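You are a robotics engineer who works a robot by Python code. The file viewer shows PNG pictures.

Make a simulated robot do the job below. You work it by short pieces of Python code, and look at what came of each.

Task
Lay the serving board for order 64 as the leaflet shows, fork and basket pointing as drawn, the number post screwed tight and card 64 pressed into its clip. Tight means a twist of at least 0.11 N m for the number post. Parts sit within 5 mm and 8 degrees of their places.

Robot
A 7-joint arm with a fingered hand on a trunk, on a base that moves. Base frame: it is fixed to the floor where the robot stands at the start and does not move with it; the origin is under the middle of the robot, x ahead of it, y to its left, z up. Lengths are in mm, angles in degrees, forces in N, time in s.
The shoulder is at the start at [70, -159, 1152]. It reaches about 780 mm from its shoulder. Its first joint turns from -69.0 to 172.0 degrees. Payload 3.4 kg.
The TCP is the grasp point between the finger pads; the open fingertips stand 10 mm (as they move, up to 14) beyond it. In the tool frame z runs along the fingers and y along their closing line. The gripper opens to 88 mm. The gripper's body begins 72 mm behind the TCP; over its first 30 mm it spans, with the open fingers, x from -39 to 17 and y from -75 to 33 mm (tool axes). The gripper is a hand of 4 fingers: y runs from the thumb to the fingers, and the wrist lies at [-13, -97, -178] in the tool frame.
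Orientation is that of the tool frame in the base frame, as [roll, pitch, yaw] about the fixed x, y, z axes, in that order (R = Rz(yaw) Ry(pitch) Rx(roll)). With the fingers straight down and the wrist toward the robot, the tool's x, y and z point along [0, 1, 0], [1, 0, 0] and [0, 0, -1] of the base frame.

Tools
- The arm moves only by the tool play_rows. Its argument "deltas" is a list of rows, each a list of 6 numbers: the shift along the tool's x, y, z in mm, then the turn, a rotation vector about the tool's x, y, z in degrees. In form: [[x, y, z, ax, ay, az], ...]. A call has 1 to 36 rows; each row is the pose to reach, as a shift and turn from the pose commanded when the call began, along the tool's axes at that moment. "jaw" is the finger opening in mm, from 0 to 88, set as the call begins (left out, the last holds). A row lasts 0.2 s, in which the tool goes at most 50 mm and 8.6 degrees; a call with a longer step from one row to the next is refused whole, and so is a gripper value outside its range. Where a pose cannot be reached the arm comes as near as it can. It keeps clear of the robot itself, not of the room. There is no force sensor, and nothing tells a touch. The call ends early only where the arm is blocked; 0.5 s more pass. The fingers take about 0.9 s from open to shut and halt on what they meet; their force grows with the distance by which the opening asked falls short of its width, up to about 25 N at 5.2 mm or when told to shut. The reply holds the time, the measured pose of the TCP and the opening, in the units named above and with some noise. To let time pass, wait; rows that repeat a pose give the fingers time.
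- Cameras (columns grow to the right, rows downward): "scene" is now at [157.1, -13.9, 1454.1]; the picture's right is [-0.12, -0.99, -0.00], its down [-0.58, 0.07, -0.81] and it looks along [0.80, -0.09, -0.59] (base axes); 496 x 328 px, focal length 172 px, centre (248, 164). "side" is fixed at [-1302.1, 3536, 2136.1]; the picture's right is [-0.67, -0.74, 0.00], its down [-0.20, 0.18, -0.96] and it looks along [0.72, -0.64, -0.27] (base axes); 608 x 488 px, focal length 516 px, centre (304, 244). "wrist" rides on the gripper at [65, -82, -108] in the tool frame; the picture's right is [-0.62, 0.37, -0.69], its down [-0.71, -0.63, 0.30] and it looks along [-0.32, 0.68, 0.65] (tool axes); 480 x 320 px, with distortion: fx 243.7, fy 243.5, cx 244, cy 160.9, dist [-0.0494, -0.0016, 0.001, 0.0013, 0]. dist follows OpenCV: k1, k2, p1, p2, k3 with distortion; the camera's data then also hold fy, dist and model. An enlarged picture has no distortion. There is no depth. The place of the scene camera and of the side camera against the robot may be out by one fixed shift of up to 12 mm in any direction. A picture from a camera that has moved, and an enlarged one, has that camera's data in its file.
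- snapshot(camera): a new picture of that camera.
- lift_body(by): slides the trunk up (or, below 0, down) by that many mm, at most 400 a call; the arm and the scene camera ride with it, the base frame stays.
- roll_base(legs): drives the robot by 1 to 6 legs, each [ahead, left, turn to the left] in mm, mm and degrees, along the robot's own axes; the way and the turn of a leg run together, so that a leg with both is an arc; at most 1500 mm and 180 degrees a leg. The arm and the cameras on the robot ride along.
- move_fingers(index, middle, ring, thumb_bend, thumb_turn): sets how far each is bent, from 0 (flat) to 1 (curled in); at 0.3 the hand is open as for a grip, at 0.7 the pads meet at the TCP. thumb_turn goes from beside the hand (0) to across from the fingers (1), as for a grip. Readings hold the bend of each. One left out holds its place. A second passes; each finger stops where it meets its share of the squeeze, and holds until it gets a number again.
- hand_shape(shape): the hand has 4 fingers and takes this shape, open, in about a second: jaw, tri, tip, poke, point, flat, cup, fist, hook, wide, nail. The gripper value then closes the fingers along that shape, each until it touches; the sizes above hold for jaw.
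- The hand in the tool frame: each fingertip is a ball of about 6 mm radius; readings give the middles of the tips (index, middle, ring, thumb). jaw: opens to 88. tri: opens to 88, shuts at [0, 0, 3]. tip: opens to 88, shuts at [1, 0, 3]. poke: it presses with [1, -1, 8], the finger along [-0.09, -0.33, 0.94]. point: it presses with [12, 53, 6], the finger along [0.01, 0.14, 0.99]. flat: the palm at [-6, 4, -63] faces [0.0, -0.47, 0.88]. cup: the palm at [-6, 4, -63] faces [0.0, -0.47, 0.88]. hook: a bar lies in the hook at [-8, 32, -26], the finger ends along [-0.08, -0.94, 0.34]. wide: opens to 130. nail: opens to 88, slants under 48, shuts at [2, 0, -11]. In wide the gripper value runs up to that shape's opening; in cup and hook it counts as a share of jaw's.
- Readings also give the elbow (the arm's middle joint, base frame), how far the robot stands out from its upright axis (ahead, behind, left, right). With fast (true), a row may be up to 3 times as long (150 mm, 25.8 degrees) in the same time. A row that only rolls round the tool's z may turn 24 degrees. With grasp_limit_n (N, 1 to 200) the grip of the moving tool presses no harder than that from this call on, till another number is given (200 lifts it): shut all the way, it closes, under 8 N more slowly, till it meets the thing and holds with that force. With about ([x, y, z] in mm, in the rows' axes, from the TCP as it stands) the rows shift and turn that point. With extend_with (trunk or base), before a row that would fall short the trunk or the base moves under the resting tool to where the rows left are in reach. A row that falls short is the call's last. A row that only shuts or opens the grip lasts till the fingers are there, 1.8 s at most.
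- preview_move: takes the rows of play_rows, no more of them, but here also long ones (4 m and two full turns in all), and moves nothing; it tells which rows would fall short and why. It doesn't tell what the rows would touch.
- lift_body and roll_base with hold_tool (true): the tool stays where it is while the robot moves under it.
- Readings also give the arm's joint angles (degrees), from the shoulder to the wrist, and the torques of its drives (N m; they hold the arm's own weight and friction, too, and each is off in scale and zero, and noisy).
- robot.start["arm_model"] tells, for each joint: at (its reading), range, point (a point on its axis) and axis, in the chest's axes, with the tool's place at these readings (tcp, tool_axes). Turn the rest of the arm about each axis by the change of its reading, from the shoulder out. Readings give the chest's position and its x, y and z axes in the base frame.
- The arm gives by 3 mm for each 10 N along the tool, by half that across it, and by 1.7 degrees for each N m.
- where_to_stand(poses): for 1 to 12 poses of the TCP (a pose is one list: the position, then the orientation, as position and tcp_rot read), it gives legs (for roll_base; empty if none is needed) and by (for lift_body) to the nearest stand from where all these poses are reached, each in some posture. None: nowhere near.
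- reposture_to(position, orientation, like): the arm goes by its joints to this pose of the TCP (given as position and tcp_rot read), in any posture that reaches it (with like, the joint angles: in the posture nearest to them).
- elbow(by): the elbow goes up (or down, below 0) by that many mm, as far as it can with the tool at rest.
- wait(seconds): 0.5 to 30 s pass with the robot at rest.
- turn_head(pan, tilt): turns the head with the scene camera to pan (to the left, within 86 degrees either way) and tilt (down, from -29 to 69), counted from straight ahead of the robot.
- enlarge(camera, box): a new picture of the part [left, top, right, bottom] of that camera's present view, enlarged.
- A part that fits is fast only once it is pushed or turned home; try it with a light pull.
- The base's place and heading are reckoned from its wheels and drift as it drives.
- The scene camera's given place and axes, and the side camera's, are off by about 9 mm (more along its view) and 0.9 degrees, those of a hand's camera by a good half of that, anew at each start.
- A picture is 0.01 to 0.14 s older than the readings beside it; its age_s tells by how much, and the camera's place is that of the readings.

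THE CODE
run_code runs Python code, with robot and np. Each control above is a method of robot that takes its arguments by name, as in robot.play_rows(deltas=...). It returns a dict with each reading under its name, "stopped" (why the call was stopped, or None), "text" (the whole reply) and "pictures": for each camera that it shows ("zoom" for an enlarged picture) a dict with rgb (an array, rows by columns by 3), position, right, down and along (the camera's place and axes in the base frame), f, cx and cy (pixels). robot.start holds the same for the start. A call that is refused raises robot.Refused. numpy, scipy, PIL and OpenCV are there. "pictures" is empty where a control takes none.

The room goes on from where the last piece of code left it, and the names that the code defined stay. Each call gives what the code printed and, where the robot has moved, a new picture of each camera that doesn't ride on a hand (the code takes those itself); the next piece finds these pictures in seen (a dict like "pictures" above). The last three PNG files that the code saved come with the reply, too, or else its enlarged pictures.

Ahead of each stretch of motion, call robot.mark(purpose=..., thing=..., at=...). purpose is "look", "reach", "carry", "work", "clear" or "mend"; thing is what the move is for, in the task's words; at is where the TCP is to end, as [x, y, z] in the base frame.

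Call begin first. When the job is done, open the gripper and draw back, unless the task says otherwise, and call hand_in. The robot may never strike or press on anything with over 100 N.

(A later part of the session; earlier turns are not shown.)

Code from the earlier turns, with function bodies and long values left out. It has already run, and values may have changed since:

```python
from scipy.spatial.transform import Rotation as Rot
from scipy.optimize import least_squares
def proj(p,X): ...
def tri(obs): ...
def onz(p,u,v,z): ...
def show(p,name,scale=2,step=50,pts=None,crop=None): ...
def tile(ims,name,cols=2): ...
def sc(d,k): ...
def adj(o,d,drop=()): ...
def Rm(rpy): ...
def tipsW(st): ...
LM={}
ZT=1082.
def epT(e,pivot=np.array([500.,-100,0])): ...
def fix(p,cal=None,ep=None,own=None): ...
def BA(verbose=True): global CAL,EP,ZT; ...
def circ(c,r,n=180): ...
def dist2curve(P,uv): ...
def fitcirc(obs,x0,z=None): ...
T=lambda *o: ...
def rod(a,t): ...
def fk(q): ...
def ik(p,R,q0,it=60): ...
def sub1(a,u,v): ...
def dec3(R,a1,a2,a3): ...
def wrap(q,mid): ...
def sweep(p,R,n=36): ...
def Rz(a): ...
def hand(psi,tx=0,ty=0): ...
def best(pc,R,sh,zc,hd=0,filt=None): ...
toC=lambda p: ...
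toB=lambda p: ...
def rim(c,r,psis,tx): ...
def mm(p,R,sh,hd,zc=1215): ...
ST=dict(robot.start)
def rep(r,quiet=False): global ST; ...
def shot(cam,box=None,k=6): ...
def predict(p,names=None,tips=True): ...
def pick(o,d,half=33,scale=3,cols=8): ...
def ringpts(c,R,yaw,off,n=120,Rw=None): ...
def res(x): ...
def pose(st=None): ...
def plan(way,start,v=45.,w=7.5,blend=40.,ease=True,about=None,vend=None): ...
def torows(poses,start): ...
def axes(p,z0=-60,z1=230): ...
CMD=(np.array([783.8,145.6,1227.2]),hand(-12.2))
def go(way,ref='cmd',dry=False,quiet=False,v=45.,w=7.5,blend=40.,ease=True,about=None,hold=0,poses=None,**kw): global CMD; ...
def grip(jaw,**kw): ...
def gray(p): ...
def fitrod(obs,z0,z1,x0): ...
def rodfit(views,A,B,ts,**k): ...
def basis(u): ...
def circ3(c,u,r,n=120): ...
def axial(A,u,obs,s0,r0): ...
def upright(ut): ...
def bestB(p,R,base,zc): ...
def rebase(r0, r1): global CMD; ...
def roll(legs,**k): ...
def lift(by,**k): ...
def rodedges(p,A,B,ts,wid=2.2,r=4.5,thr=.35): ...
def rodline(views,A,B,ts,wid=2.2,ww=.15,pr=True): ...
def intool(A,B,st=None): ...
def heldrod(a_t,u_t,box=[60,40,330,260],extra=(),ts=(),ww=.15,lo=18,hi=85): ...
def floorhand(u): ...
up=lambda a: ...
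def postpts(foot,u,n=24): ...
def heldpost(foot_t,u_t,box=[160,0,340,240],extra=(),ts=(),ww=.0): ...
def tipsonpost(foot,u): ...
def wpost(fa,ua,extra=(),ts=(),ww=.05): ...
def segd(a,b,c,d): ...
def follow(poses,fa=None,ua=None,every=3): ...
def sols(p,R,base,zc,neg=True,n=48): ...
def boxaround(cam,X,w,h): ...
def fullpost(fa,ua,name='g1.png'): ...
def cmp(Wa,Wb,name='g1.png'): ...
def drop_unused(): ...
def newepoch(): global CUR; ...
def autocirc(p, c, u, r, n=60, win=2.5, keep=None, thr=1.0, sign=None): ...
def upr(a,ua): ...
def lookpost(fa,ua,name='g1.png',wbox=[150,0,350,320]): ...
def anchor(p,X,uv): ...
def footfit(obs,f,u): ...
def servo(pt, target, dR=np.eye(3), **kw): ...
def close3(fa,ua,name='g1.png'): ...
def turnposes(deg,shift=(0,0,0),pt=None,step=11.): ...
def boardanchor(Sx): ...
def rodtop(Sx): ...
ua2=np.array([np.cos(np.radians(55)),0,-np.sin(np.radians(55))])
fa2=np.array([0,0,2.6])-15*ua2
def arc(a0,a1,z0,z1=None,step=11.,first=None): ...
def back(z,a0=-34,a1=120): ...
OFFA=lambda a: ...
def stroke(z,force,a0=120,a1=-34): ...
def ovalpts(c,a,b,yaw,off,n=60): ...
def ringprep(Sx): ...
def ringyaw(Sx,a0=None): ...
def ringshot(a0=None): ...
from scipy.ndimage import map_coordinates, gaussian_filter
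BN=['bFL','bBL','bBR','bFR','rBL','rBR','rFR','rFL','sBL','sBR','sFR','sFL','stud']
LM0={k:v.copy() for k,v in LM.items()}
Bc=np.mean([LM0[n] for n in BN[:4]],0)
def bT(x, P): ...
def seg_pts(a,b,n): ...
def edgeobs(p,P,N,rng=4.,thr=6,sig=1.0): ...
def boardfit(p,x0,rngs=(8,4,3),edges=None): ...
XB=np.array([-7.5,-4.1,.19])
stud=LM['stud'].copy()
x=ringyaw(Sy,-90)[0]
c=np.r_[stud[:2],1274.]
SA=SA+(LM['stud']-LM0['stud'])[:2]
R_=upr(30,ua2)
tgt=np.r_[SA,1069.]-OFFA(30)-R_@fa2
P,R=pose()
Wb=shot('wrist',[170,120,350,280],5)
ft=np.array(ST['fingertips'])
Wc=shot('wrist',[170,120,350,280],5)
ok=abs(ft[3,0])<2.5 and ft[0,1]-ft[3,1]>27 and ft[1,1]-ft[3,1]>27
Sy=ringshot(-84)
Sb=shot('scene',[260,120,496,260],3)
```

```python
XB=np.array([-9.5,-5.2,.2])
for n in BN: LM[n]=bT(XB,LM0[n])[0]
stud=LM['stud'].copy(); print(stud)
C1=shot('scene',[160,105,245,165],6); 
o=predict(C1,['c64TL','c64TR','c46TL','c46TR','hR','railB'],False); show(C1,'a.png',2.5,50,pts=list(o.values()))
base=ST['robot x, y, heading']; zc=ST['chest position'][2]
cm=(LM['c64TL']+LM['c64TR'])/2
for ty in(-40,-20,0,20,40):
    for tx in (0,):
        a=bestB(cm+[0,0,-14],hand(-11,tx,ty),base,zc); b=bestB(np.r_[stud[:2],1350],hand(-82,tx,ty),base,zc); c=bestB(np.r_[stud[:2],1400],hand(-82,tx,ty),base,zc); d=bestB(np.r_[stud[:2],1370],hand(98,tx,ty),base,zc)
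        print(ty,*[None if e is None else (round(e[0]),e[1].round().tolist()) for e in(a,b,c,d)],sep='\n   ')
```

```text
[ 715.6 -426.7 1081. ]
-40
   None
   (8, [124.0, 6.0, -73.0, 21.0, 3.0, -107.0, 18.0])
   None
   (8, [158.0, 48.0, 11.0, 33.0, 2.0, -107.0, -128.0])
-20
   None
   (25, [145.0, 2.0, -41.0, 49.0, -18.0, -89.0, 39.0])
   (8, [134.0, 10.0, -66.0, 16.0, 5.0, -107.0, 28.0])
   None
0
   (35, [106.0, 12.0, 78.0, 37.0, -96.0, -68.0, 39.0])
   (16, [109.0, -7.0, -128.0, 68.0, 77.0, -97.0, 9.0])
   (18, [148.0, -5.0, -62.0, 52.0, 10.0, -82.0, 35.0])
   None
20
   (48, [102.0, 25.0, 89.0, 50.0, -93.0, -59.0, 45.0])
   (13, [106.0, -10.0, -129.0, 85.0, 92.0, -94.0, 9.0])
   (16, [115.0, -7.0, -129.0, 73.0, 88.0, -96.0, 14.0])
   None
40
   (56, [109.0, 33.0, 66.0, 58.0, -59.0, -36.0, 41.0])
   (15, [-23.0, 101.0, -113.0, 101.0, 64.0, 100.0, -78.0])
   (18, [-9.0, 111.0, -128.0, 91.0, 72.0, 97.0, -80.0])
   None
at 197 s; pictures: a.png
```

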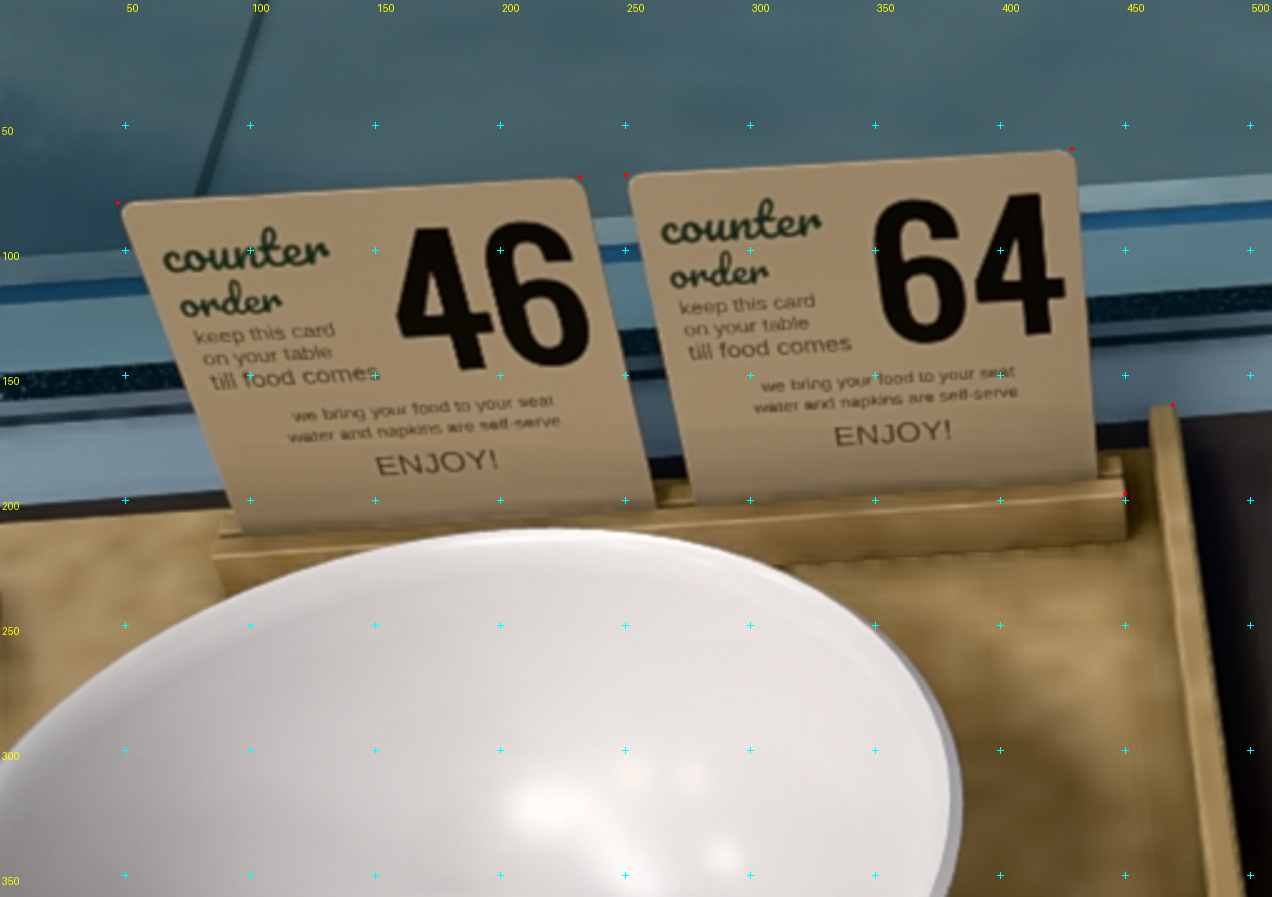

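```python
def sols(p,R,base=None,zc=None,neg=True,n=72):
    base=base or ST['robot x, y, heading']; zc=zc or ST['chest position'][2]; Rb=Rz(base[2]); o=np.array([base[0],base[1],zc])
    return [(m,q,Rb@e+o,Rb@fk(q)[2].T+o[:,None]) for m,q,e in sweep(Rb.T@(np.array(p,float)-o),Rb.T@R,n) if (q[5]<0 or not neg)]
cam=fix(C1)['position']; rg=np.r_[stud[:2],1290]
for ty in(0,15,30):
    print('ty',ty)
    for m,q,e,J in sols(np.r_[stud[:2],1385],hand(-82,0,ty),n=24):
        J=J.T; print('  ',round(m),q.round(),e.round(),'LOS upper %.0f fore %.0f'%(segd(cam,rg,J[1],J[3]),segd(cam,rg,J[3],J[5])))
```

```text
ty 0
   2 [ -26.  136. -131.   58.  -99. -113.   70.] [ 443. -336. 1404.] LOS upper 157 fore 126
   2 [ 154.   44.   49.   58.  -99. -113.   70.] [ 443. -336. 1404.] LOS upper 157 fore 126
   2 [ 109.    3. -145.   58.   92. -109.   11.] [ 587. -191. 1327.] LOS upper 77 fore 43
   13 [ 114.   -2. -132.   58.   79. -102.   12.] [ 580. -168. 1345.] LOS upper 76 fore 49
   17 [ 120.   -6. -119.   58.   66.  -95.   14.] [ 568. -151. 1366.] LOS upper 69 fore 51
   14 [ 126.   -9. -105.   58.   53.  -89.   17.] [ 552. -141. 1388.] LOS upper 56 fore 47
   13 [134. -10. -90.  58.  40. -84.  22.] [ 533. -137. 1410.] LOS upper 37 fore 35
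   14 [141.  -9. -76.  58.  26. -80.  28.] [ 511. -140. 1431.] LOS upper 14 fore 16
   16 [148.  -7. -62.  58.  11. -78.  35.] [ 490. -151. 1448.] LOS upper 16 fore 18
   16 [154.  -2. -48.  58.  -4. -78.  42.] [ 469. -168. 1460.] LOS upper 42 fore 44
   11 [159.   3. -35.  58. -18. -79.  50.] [ 451. -190. 1468.] LOS upper 70 fore 72
   7 [163.  10. -23.  58. -33. -82.  56.] [ 437. -215. 1470.] LOS upper 96 fore 98
   5 [165.  17. -10.  58. -46. -86.  61.] [ 427. -243. 1466.] LOS upper 118 fore 116
   5 [165.  24.   3.  58. -60. -92.  66.] [ 423. -271. 1457.] LOS upper 135 fore 127
   6 [164.  31.  16.  58. -73. -99.  69.] [ 424. -296. 1443.] LOS upper 148 fore 131
   9 [ 160.   38.   32.   58.  -86. -106.   70.] [ 431. -319. 1424.] LOS upper 155 fore 131
ty 15
   6 [ -13.  130. -141.   73.  -93. -102.   84.] [ 395. -362. 1400.] LOS upper 200 fore 151
   3 [ 167.   50.   39.   73.  -93. -102.   84.] [ 395. -362. 1400.] LOS upper 200 fore 151
   4 [ -24.  124. -119.   73. -106. -111.   82.] [ 417. -377. 1372.] LOS upper 198 fore 142
   4 [ 156.   56.   61.   73. -106. -111.   82.] [ 417. -377. 1372.] LOS upper 198 fore 142
   2 [ 105.    2. -145.   73.  102. -108.   13.] [ 595. -182. 1310.] LOS upper 98 fore 39
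   14 [ 111.   -5. -133.   73.   90.  -99.   12.] [ 586. -153. 1333.] LOS upper 95 fore 48
   12 [ 118.  -11. -120.   73.   77.  -91.   13.] [ 571. -131. 1360.] LOS upper 86 fore 52
   9 [ 127.  -14. -106.   73.   65.  -83.   16.] [ 549. -116. 1388.] LOS upper 70 fore 49
   7 [136. -16. -92.  73.  52. -75.  20.] [ 523. -110. 1415.] LOS upper 47 fore 40
   8 [145. -15. -78.  73.  38. -69.  27.] [ 494. -113. 1440.] LOS upper 19 fore 20
   11 [154. -12. -64.  73.  22. -65.  35.] [ 465. -126. 1461.] LOS upper 19 fore 21
   8 [162.  -7. -50.  73.   6. -63.  45.] [ 437. -147. 1476.] LOS upper 54 fore 55
   2 [168.  -0. -38.  73. -11. -63.  54.] [ 411. -174. 1485.] LOS upper 90 fore 92
ty 30
   15 [ -11.  116. -131.   86. -104. -100.   95.] [ 377. -399. 1354.] LOS upper 233 fore 154
   1 [ 169.   64.   49.   86. -104. -100.   95.] [ 377. -399. 1354.] LOS upper 233 fore 154
   6 [ -34.  112.  -99.   86. -116. -109.   91.] [ 408. -407. 1323.] LOS upper 227 fore 144
   6 [ 146.   68.   81.   86. -116. -109.   91.] [ 408. -407. 1323.] LOS upper 227 fore 144
   2 [ 101.    1. -145.   86.  113. -107.   16.] [ 601. -178. 1291.] LOS upper 116 fore 27
   13 [ 108.   -7. -134.   86.  101.  -98.   13.] [ 592. -143. 1319.] LOS upper 113 fore 37
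   9 [ 116.  -14. -121.   86.   90.  -88.   12.] [ 574. -116. 1351.] LOS upper 101 fore 43
   5 [ 126.  -18. -108.   86.   78.  -78.   13.] [ 548.  -98. 1384.] LOS upper 82 fore 43
   3 [137. -20. -94.  86.  66. -68.  16.] [ 517.  -90. 1415.] LOS upper 57 fore 37
   4 [148. -19. -79.  86.  52. -60.  22.] [ 481.  -93. 1444.] LOS upper 23 fore 18
   7 [158. -16. -65.  86.  36. -53.  31.] [ 445. -106. 1467.] LOS upper 20 fore 20
   3 [167. -11. -52.  86.  18. -48.  42.] [ 410. -129. 1484.] LOS upper 63 fore 63
at 197 s; pictures: none, as the robot has not moved
```

```python
OF=np.array([3.,-3.,-1.])
def prev(way,start=None,v=45,w=8):
    start=start or CMD; ps=plan(way,start,v,w,40,False)
    if len(ps)>36: ps=[ps[i] for i in np.unique(np.linspace(0,len(ps)-1,36).round().astype(int))]
    r=robot.preview_move(deltas=torows(ps,start)); print(len(ps),r['text'][:900]); return r,ps
u14=np.array([np.cos(np.radians(14)),np.sin(np.radians(14)),0])
for ty in(0,10):
    Rp=hand(-11,0,ty); Rq=hand(-82,0,ty)
    way=[(CMD[0]-45*u14+[0,0,25],CMD[1]),(np.array([700,-300,1190.]),hand(-45,0,20)),(cm+[-30,-15,60],Rp),(cm+[0,0,-24],Rp),(cm+[0,0,40],Rp),(np.array([830,-280,1330.]),hand(-50,0,ty)),(np.r_[stud[:2],1395],Rq),(np.r_[stud[:2],1340],Rq)]
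    r,ps=prev(way); print({k:v for k,v in r.items() if k not in('text','pictures')})
follow(ps,every=2)
```

```text
27 every row is in reach
fingertips at the last pose, as now bent (base frame): [[726.0, -440.0, 1336.0], [713.0, -449.0, 1336.0], [696.0, -430.0, 1394.0], [715.0, -417.0, 1337.0]]
{'stopped': None, 'every row is in reach': '', 'fingertips at the last pose, as now bent (base frame)': [[726.0, -440.0, 1336.0], [713.0, -449.0, 1336.0], [696.0, -430.0, 1394.0], [715.0, -417.0, 1337.0]]}
27 every row is in reach
fingertips at the last pose, as now bent (base frame): [[727.0, -440.0, 1337.0], [714.0, -449.0, 1335.0], [687.0, -431.0, 1389.0], [715.0, -417.0, 1337.0]]
{'stopped': None, 'every row is in reach': '', 'fingertips at the last pose, as now bent (base frame)': [[727.0, -440.0, 1337.0], [714.0, -449.0, 1335.0], [687.0, -431.0, 1389.0], [715.0, -417.0, 1337.0]]}
0 [ 140.  113.   57.  128. -135.  -83.  100.] 0.0 elb [ 287. -426. 1137.] 
2 [ 143.  106.   61.  131. -124.  -89.   93.] 0.0 elb [ 310. -435. 1164.] 
4 [ 146.   92.   62.  127. -110.  -89.   87.] 0.0 elb [ 352. -439. 1221.] 
6 [ 143.   73.   60.  116. -102.  -79.   84.] 0.0 elb [ 407. -419. 1290.] 
8 [135.  55.  61.  98. -95. -70.  75.] 0.1 elb [ 471. -372. 1335.] 
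10 [126.  37.  66.  74. -86. -65.  58.] 0.1 elb [ 533. -304. 1348.] 
12 [116.  22.  69.  51. -81. -62.  43.] 0.1 elb [ 578. -238. 1325.] 
14 [112.  17.  69.  42. -80. -61.  40.] 0.0 elb [ 591. -213. 1309.] 
16 [122.  24.  67.  52. -82. -68.  50.] 0.1 elb [ 564. -248. 1346.] 
18 [133.  34.  62.  65. -86. -77.  64.] 0.0 elb [ 523. -292. 1372.] 
20 [142.  40.  59.  70. -89. -87.  71.] 0.0 elb [ 485. -320. 1387.] 
22 [150.  45.  55.  71. -92. -97.  76.] 0.0 elb [ 452. -340. 1393.] 
24 [ 157.   48.   51.   68.  -97. -106.   78.] 0.0 elb [ 427. -352. 1396.] 
26 [ 160.   57.   48.   79. -101. -108.   85.] 0.0 elb [ 407. -382. 1369.]
at 197 s; pictures: scene, side
```

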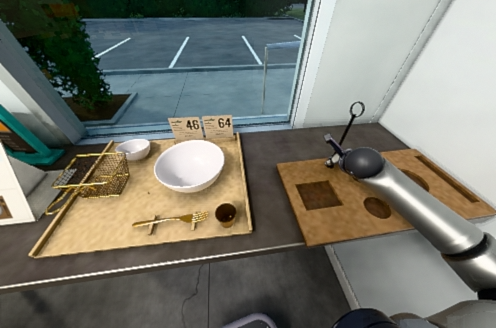

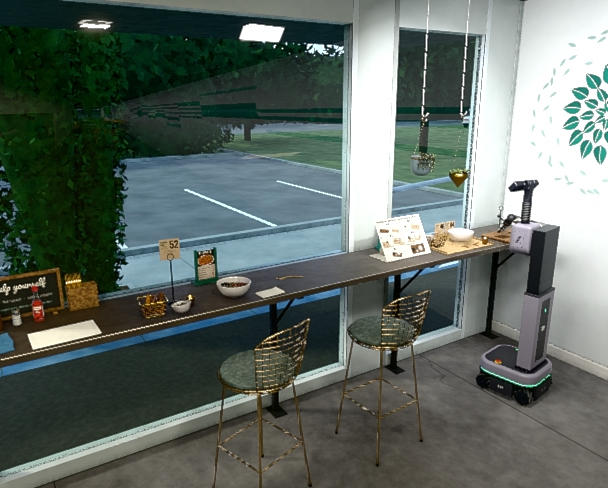

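```python
def handsph(w=44):
    h=w/2+6; S=[]
    for x in(8,-8):
        S+=[(x,h,3,7),(x,h+8,-12,8),(x,h*.5+30,-30,9),(x,h*.3+34,-50,10),(x,28,-72,12)]
    S+=[(-23,10,-40,10),(-23,28,-50,10),(0,-h,3,7),(0,-h-8,-14,9),(0,-h*.5-26,-32,12),(0,-h*.3-32,-55,18),(-10,-10,-85,32),(-10,-45,-95,32),(-13,-60,-128,42),(-13,-97,-178,52),(65,-82,-108,24),(35,-75,-125,15)]
    return np.array(S,float)
def ptseg(P,a,b):
    t=np.clip((P-a)@(b-a)/((b-a)@(b-a)),0,1); return np.linalg.norm(P-a-t[:,None]*(b-a),axis=1)
def clearpost(ps,w=44,off=OF):
    S=handsph(w); out=[]
    for p,R in ps:
        P=S[:,:3]@R.T+p+off; d=np.minimum(ptseg(P,np.r_[stud[:2],1071],np.r_[stud[:2],1259])-5,np.linalg.norm(P-np.r_[stud[:2],1274],axis=1)-20)-S[:,3]; out.append(round(d.min()))
    return out
Rp=hand(-11); ncard=Rp[:,1]
above=cm+[0,0,45]-OF
way=[(CMD[0]-55*u14+[0,0,30],CMD[1]),(np.array([668,-340,1165.]),hand(-62,0,27)),(np.array([800,-215,1225.]),hand(-30,0,10)),(above,Rp)]
ps=[CMD,CMD]+plan(way,CMD,42,7.5,30); print(clearpost(ps)); r=go(None,poses=ps,dry=True)
assert 'every row' in r['text'] and min(clearpost(ps)[5:])>10
robot.mark(purpose='clear',thing='number post',at=(CMD[0]-55*u14+[0,0,30]).round().tolist())
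robot.mark(purpose='reach',thing='card 64',at=(cm+[0,0,45]).round().tolist())
go(None,poses=ps,jaw=40)
W9=shot('wrist',k=2); o=predict(W9); show(W9,'b.png',1.5,100,pts=list(o.values()))
```

```text
[16, 16, 16, 28, 20, 25, 39, 52, 75, 103, 137, 174, 203, 236, 269, 302, 314]
17 rows; every row is in reach
fingertips at the last pose, as now bent (base frame): [[984.0, -98.0, 1215.0], [988.0, -113.0, 1215.0], [964.0, -123.0, 1273.0], [959.0, -101.0, 1216.0]]
{'time': 201.9, 'position': [971.6, -103.3, 1217.0], 'tcp_rot': [-179.9, -0.4, 78.8], 'width': 40.5, 'bend': [0.52, 0.51, 0.95, 0.52, 1.0], 'fingertips': [[7.4, 25.7, 3.5], [-6.9, 26.4, 4.0], [-20.9, -5.3, -47.5], [-0.4, -27.1, 1.9]], 'joint angles': [111.3, 1.3, 68.2, 15.6, -79.4, -71.1, 25.6], 'joint torques': [11.26, -0.1, 2.33, -1.67, -0.06, 0.27, -0.06], 'elbow': [594.1, -136.6, 1308.6], 'chest position': [260.6, -1.8, 1215.5], 'robot x, y, heading': [260.2, -1.7, 0.2]}
meas-cmd [ 3.02 -4.53 -1.17] [ 0.41  0.02 -0.2 ]
at 202 s; pictures: scene, side, b.png
```

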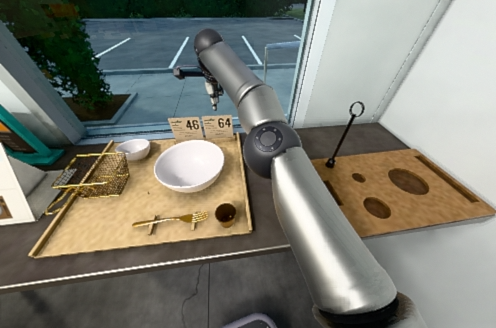

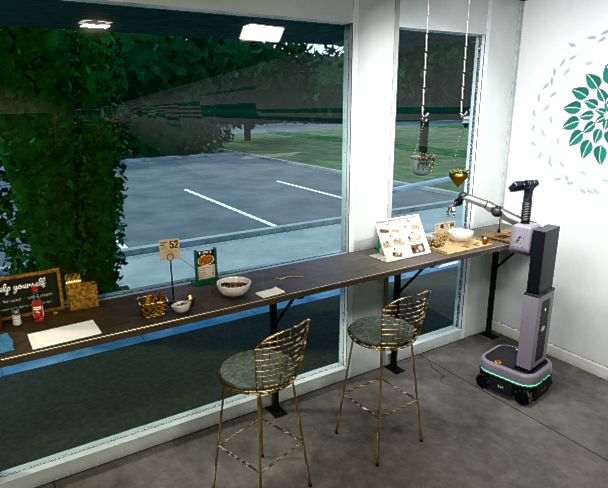

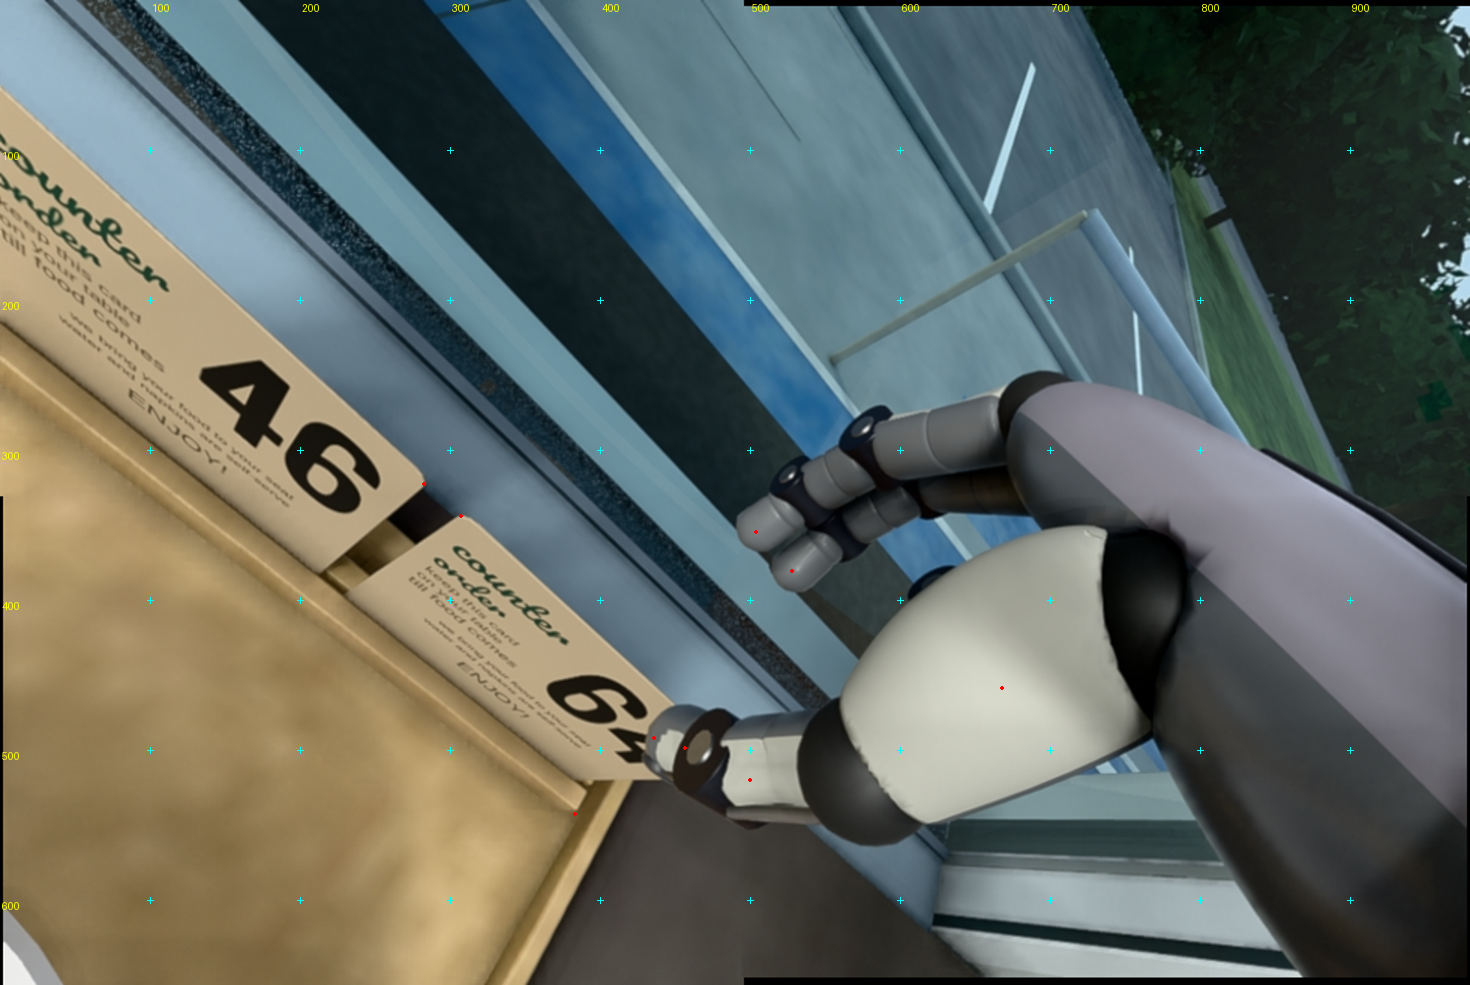

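```python
def edgeobs2(p,P,T,rng=4.,thr=5,sig=1.0):
    q=fix(p); g=gaussian_filter(p['rgb'].astype(float),(sig,sig,0)); H,W=g.shape[:2]; out=[]
    uv=proj(q,P); tv=proj(q,P+T*.5)-uv; tv/=np.linalg.norm(tv,axis=1)[:,None]; nv=np.c_[tv[:,1],-tv[:,0]]; s=np.arange(-rng,rng+.01,.25)
    for i in range(len(P)):
        if not(rng+3<uv[i,0]<W-rng-3 and rng+3<uv[i,1]<H-rng-3): continue
        pr=0
        for k in(-2,-1,0,1,2):
            xy=uv[i]+s[:,None]*nv[i]+k*tv[i]; pr=pr+np.stack([map_coordinates(g[...,c],[xy[:,1],xy[:,0]],order=1) for c in range(3)],1)/5
        d=np.linalg.norm(np.gradient(pr,axis=0),axis=1)*4; j=d.argmax()
        if d[j]>thr and 1<j<len(s)-2:
            w=d[max(0,j-4):j+5]**4; out.append((i,uv[i]+nv[i]*(w@s[max(0,j-4):j+5]/w.sum()),nv[i]))
    return out
def modelfit(views,model,x0,prior=None,rngs=(10,5,3),name=None,scale=1):
    # model(x,k)->(points,tangents) for view k
    x=np.array(x0,float); Q=[fix(p) for p in views]
    for rg in rngs:
        OB=[]
        for k,p in enumerate(views):
            ob=edgeobs2(p,*model(x,k),rg); OB.append(([o[0] for o in ob],np.array([o[1] for o in ob]),np.array([o[2] for o in ob])))
        def f(x):
            r=[((proj(Q[k],model(x,k)[0][I])-U)*V).sum(1) for k,(I,U,V) in enumerate(OB) if len(I)]
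            if prior is not None: r.append((x-np.array(x0))/np.array(prior)*.5)
            return np.concatenate(r)
        s=least_squares(f,x,loss='cauchy',f_scale=.7); x=s.x
    sd=np.sqrt(np.diag(np.linalg.pinv(s.jac.T@s.jac)))*.7
    with np.printoptions(precision=2): print('fit',x,'sd',sd,'n',[len(o[0]) for o in OB],'med',np.median(np.abs(s.fun)).round(2))
    if name: tile([show(p,None,scale,0,pts=proj(Q[k],model(x,k)[0])) for k,p in enumerate(views)],name,len(views))
    return x
def line(a,b,n,t0=.08,t1=.92):
    t=np.linspace(t0,t1,n)[:,None]; return a+(b-a)*t,np.tile((b-a)/np.linalg.norm(b-a),(n,1))
def cat(L): return np.vstack([l[0] for l in L]),np.vstack([l[1] for l in L])
def cardpts(x,h=95):
    R=Rz(x[3])@Rot.from_euler('yx',[x[4],x[6] if len(x)>6 else 0],degrees=True).as_matrix(); w=x[5]/2
    return [x[:3]+R@np.array(v) for v in([0,w,0],[0,-w,0],[0,-w,-h],[0,w,-h])]
def cardm(x,k):
    a,b,c,d=cardpts(x)
    return cat([line(a,b,16,.06,.92 if k==0 else .62),line(b,c,10,.1 if k==0 else .45,.9),line(a,d,10)])
Wk=shot('wrist',[90,140,250,280],4); Ck=shot('scene',[160,100,245,160],6)
xc=modelfit([Ck,Wk],cardm,np.r_[cm,-11,0,105],name='a.png')
xc2=modelfit([C1,Wk],cardm,np.r_[cm,-11,0,105])
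B1=shot('scene',[310,140,496,250],6); show(B1,'b.png',1,100)
```

```text
fit [ 973.13 -102.01 1171.79  -11.04   -1.25  105.75] sd [0.11 0.09 0.17 0.11 0.18 0.16] n [36, 35] med 0.16
fit [ 973.12 -102.09 1171.78  -11.04   -1.32  105.9 ] sd [0.11 0.09 0.17 0.11 0.16 0.16] n [36, 36] med 0.17
at 202 s; pictures: a.png, b.png
```

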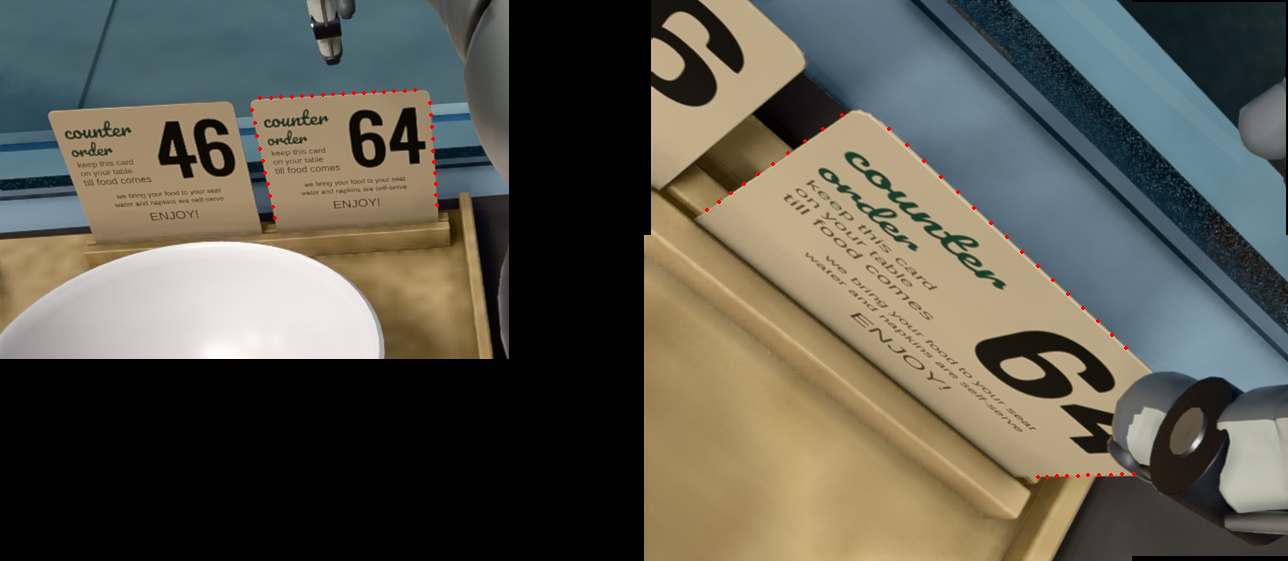

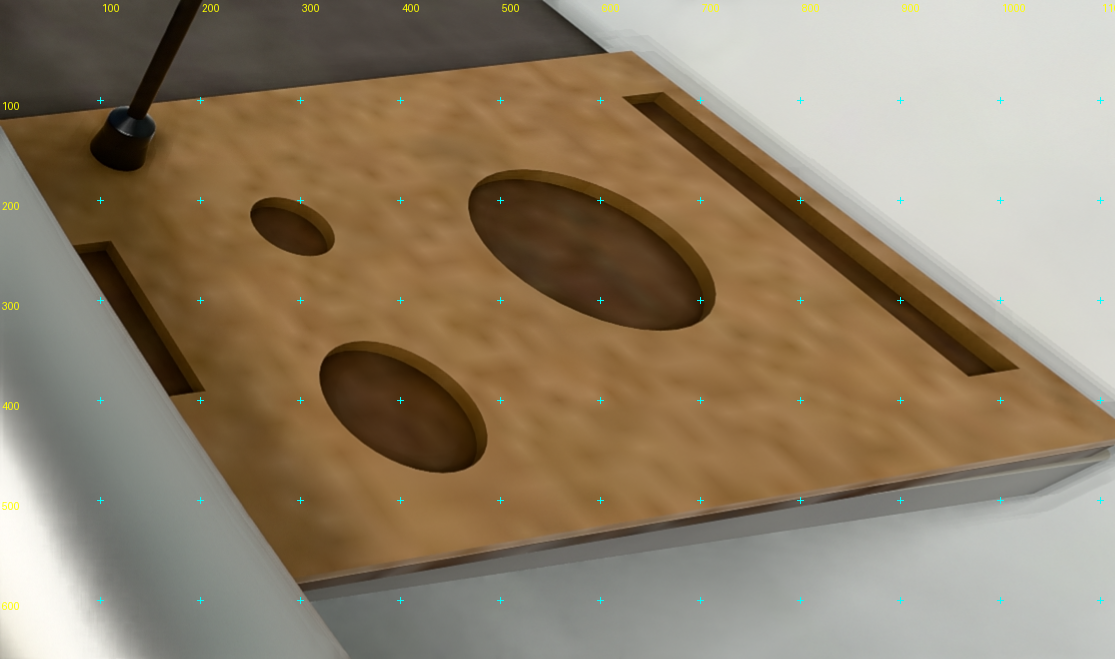

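```python
def circle(c,r,n=48,a0=0,a1=360):
    t=np.radians(np.linspace(a0,a1,n,endpoint=False)); return np.c_[c[0]+r*np.cos(t),c[1]+r*np.sin(t),np.full(n,c[2])],np.c_[-np.sin(t),np.cos(t),0*t]
xb1=boardfit(B1,XB,edges=[('bBL','bBR',24),('rBR','rFR',8),('sBR','sFR',10),('sFL','sBL',10),('bBR','bFR',8),('sBL','sBR',4),('sFL','sFR',4)]); print(xb1)
REC={}
for n,(u,v),r0 in[('large',(592,250),54),('small',(403,406),33.5),('cup',(292,226),20)]:
    c=onz(fix(B1),u,v,ZT); x=modelfit([B1],lambda x,k:circle([x[0],x[1],ZT],x[2]),[c[0],c[1],r0],rngs=(7,4,3)); REC[n]=x
    # store in the board's own (LM0) frame
    LM0[n]=Rz(-xb1[0][2])@(np.r_[x[:2],ZT]-Bc-[*xb1[0][:2],0])+Bc
show(B1,'b.png',1,0,pts=np.vstack([proj(fix(B1),circle([x[0],x[1],ZT],x[2])[0]) for x in REC.values()]))
gp=xc[:3]+[.5,-.1,-22]; print(gp)
robot.mark(purpose='reach',thing='card 64',at=gp.round().tolist())
servo(np.zeros(3),gp,dR=Rz(.15),v=30,jaw=26)
Wk2=shot('wrist',[120,110,330,290],4); Ck2=shot('scene',[160,100,245,160],6)
tile([show(Wk2,None,1,100,pts=proj(fix(Wk2),cardm(xc,1)[0])),show(Ck2,None,1.5,0)],'a.png',2)
```

```text
(array([-9.5, -5.2,  0.1]), 63, np.float64(0.20814916426987973))
fit [ 585.36 -618.87   53.55] sd [0.08 0.11 0.06] n [48] med 0.13
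fit [ 540.42 -451.11   33.71] sd [0.07 0.08 0.05] n [48] med 0.06
fit [ 641.65 -481.32   20.21] sd [0.09 0.1  0.06] n [48] med 0.04
[ 973.6 -102.1 1149.8]
{'time': 203.9, 'position': [975.6, -101.4, 1151.0], 'tcp_rot': [-179.9, -0.4, 78.8], 'width': 27.4, 'bend': [0.58, 0.58, 0.95, 0.57, 1.0], 'fingertips': [[7.3, 19.2, 3.0], [-7.7, 18.7, 2.2], [-21.2, -6.2, -46.3], [-0.6, -19.7, 2.0]], 'joint angles': [108.7, 11.4, 68.0, 37.4, -87.0, -63.9, 39.3], 'joint torques': [11.93, 0.74, 3.44, -1.4, -0.25, 0.25, 0.05], 'elbow': [598.2, -185.5, 1296.2], 'chest position': [261.2, -0.5, 1217.5], 'robot x, y, heading': [260.2, -1.7, 0.2]}
meas-cmd [ 4.99 -3.83  0.04] [ 0.41  0.02 -0.35]
miss [1.97 0.71 1.21]
at 204 s; pictures: scene, side, b.png, a.png
```

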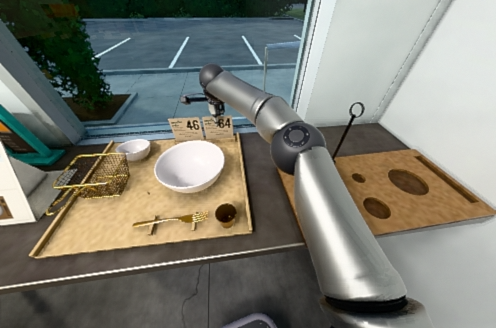

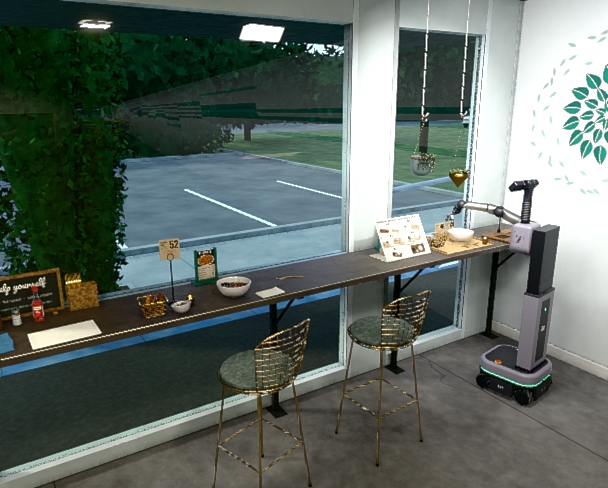

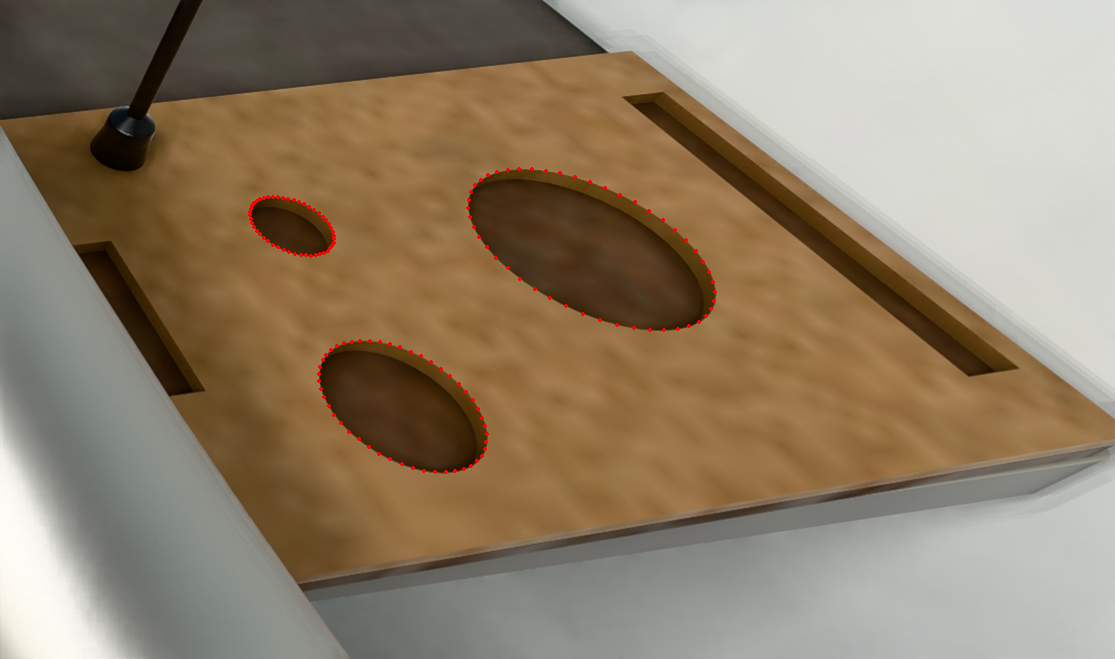

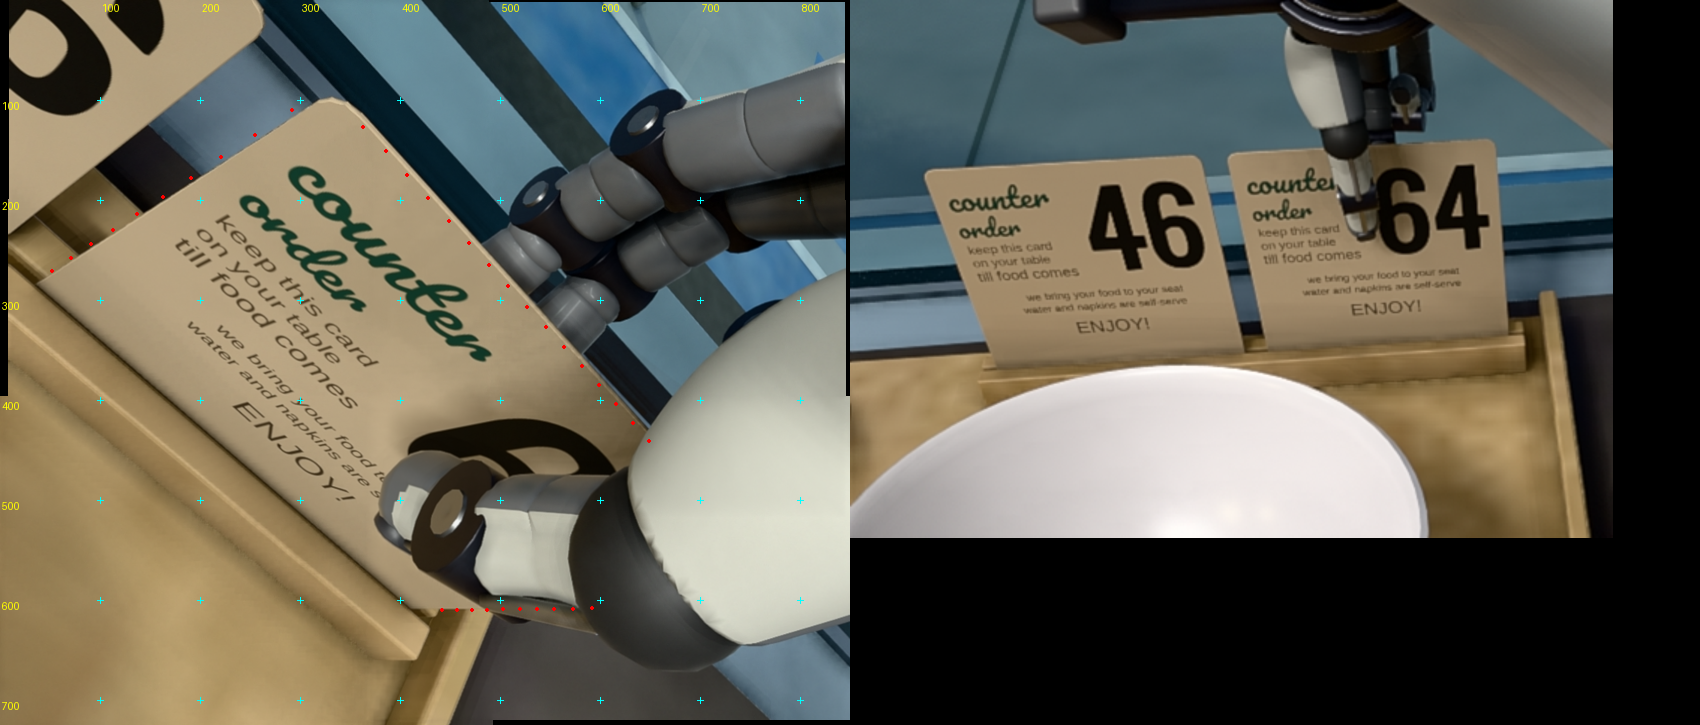

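```python
grip(0,grasp_limit_n=15)
ft=np.array(ST['fingertips']); assert abs(ft[3,0])<2.5
Wk3=shot('wrist',[120,110,330,290],4)
robot.mark(purpose='carry',thing='card 64',at=[716,-427,1400])
go([(CMD[0]+[0,0,42],CMD[1])],v=16)
Wk4=shot('wrist',[90,110,330,300],4); Ck4=shot('scene',[160,80,245,160],6)
tile([show(Wk4,None,1,100),show(Ck4,None,1.5,0)],'a.png',2)
```

```text
{'time': 205.8, 'position': [975.8, -101.6, 1151.2], 'tcp_rot': [-179.9, -0.4, 78.8], 'width': 0.2, 'bend': [0.7, 0.71, 0.96, 0.68, 1.0], 'fingertips': [[6.7, 1.5, 3.1], [-6.7, 2.9, 2.4], [-21.7, -5.8, -48.3], [0.5, -7.2, 3.0]], 'joint angles': [108.8, 11.4, 68.0, 37.5, -87.0, -63.9, 39.3], 'joint torques': [11.4, 0.3, 3.59, -1.49, -0.23, 0.29, -0.01], 'elbow': [598.2, -185.5, 1296.2], 'chest position': [261.4, -0.5, 1217.5], 'robot x, y, heading': [260.2, -1.7, 0.2]}
meas-cmd [ 5.19 -4.03  0.24] [ 0.41  0.02 -0.35]
{'time': 207.3, 'position': [973.0, -102.0, 1194.2], 'tcp_rot': [-179.9, -0.4, 78.8], 'width': 0.2, 'bend': [0.71, 0.71, 1.0, 0.68, 1.0], 'fingertips': [[5.4, 1.9, 3.1], [-6.5, 1.5, 1.4], [-21.3, -4.6, -54.9], [0.5, -7.2, 3.0]], 'joint angles': [110.9, 7.0, 69.1, 27.8, -83.6, -68.2, 32.7], 'joint torques': [11.21, -0.27, 3.18, -1.7, -0.1, 0.25, -0.06], 'elbow': [596.4, -163.1, 1309.0], 'chest position': [261.2, -0.5, 1217.5], 'robot x, y, heading': [260.2, -1.7, 0.2]}
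meas-cmd [ 2.39 -4.43  1.24] [ 0.41  0.02 -0.35]
at 207 s; pictures: scene, side, a.png
```

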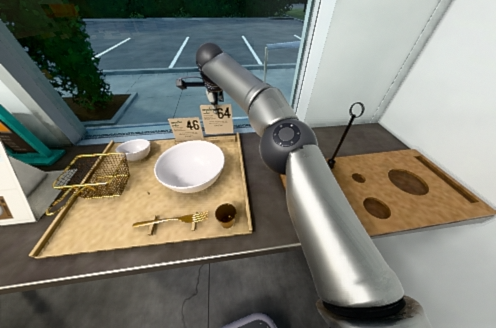

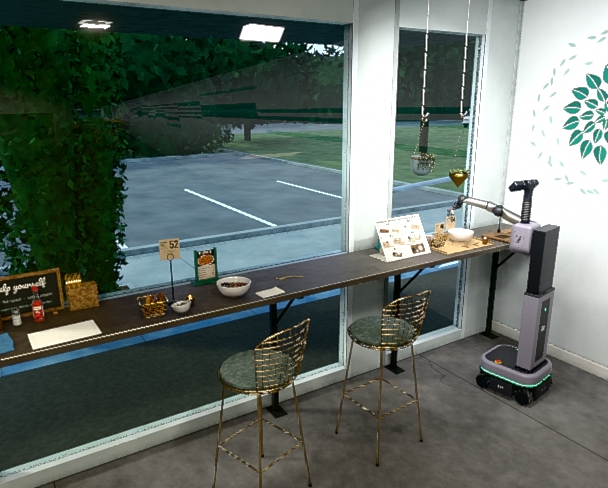

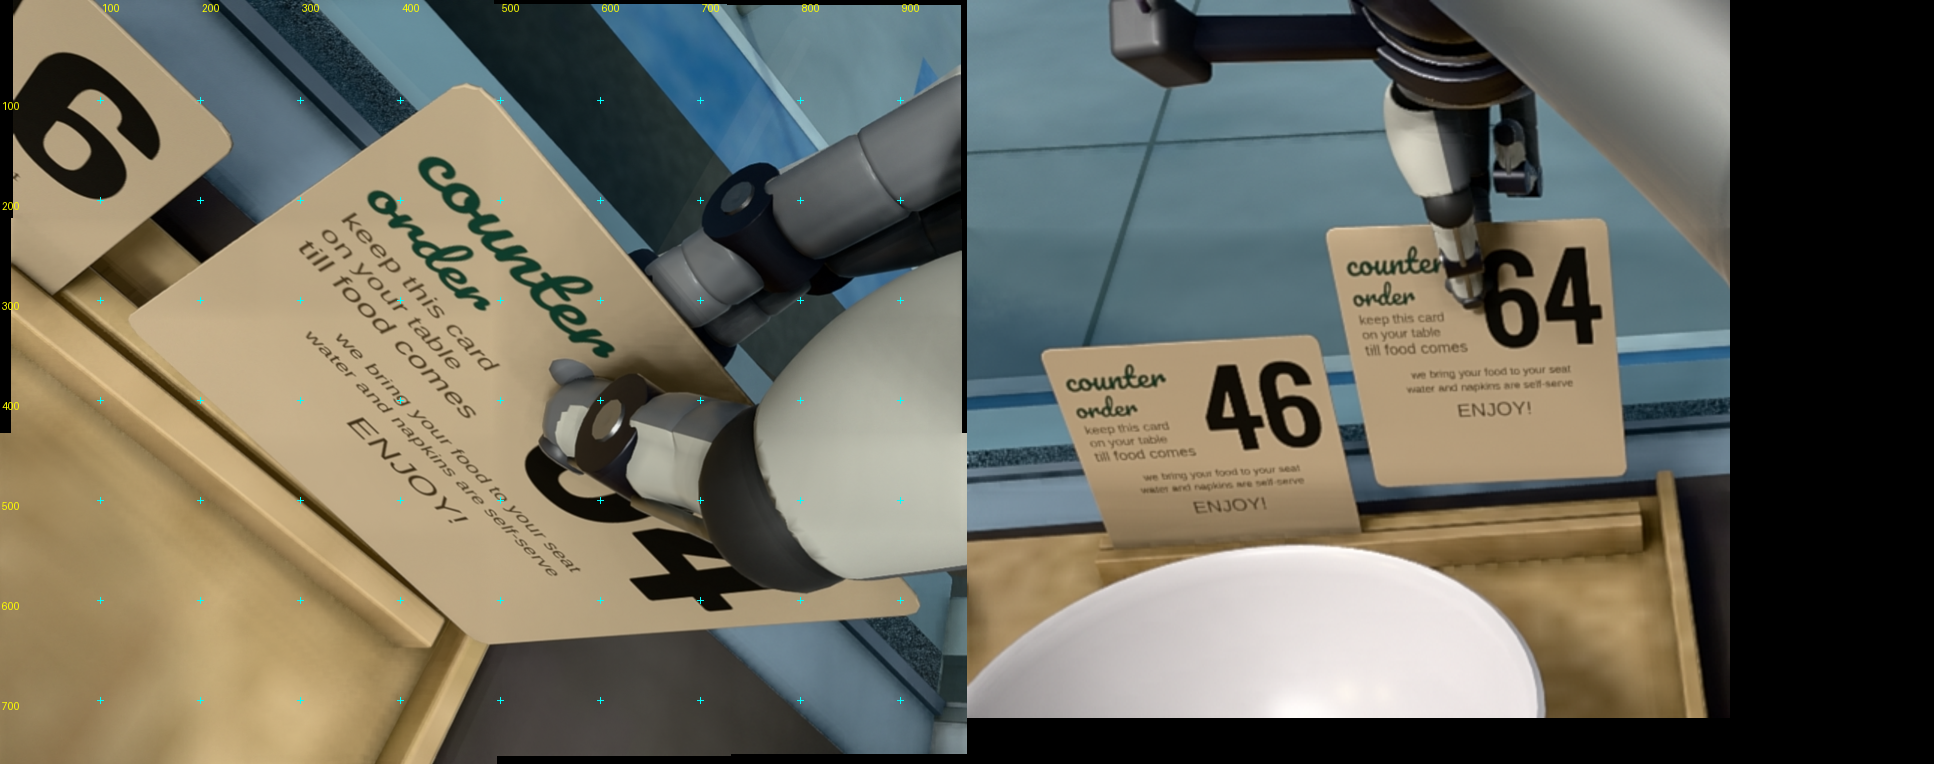

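```python
def cardm2(x,k):
    a,b,c,d=cardpts(x,x[7])
    if k==0: return cat([line(a,b,6,.06,.28),line(a,b,5,.75,.93),line(b,c,12),line(a,d,12),line(d,c,14)])
    return cat([line(a,b,10,.06,.4),line(b,c,12),line(a,d,12),line(d,c,14)])
# start from the corners
obs0=[(1326-967)/1.5,229/1.5,(1607-967)/1.5,218/1.5,(1627-967)/1.5,474/1.5,(1378-967)/1.5,488/1.5]
obs1=[470,77,935,612,484,645,124,319]
f=lambda x:np.r_[proj(fix(Ck4),np.array(cardpts(x,x[7]))).ravel()-obs0,(proj(fix(Wk4),np.array(cardpts(x,x[7]))).ravel()-obs1)*.5]
s=least_squares(f,np.r_[xc[:3]+[0,0,42],-11,0,105.5,0,110]); print(s.x,s.fun)
xh=modelfit([Ck4,Wk4],cardm2,s.x,rngs=(6,4,3),name='a.png')
P,R=pose(); 
def cardtool(x,P,R):
    Rc=Rz(x[3])@Rot.from_euler('yx',[x[4],x[6]],degrees=True).as_matrix(); a,b,c,d=cardpts(x,x[7])
    return R.T@((c+d)/2-P),R.T@Rc
cb,cR=cardtool(xh,P,R); print('bottom centre in tool',cb,'top',R.T@(xh[:3]-P)); print(np.round(cR,3))
```

```text
[ 972.5 -103.2 1215.   -13.4    2.   106.6   -0.6  114.5] [-1.2 -1.4  1.3 -1.8  1.5 -0.3  0.4 -1.5 -0.3 -0.2 -1.7  0.4 -1.1 -0.7  0.2  1.3]
fit [ 972.51 -102.72 1215.44  -13.84    2.18  106.19   -0.44  115.09] sd [0.16 0.15 0.23 0.1  0.12 0.17 0.07 0.32] n [49, 46] med 0.33
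bottom centre in tool [-2.1 -4.6 93.8] top [ -0.7  -0.4 -21.2]
[[-0.  1.  0.]
 [ 1.  0.  0.]
 [ 0.  0. -1.]]
at 207 s; pictures: a.png
```

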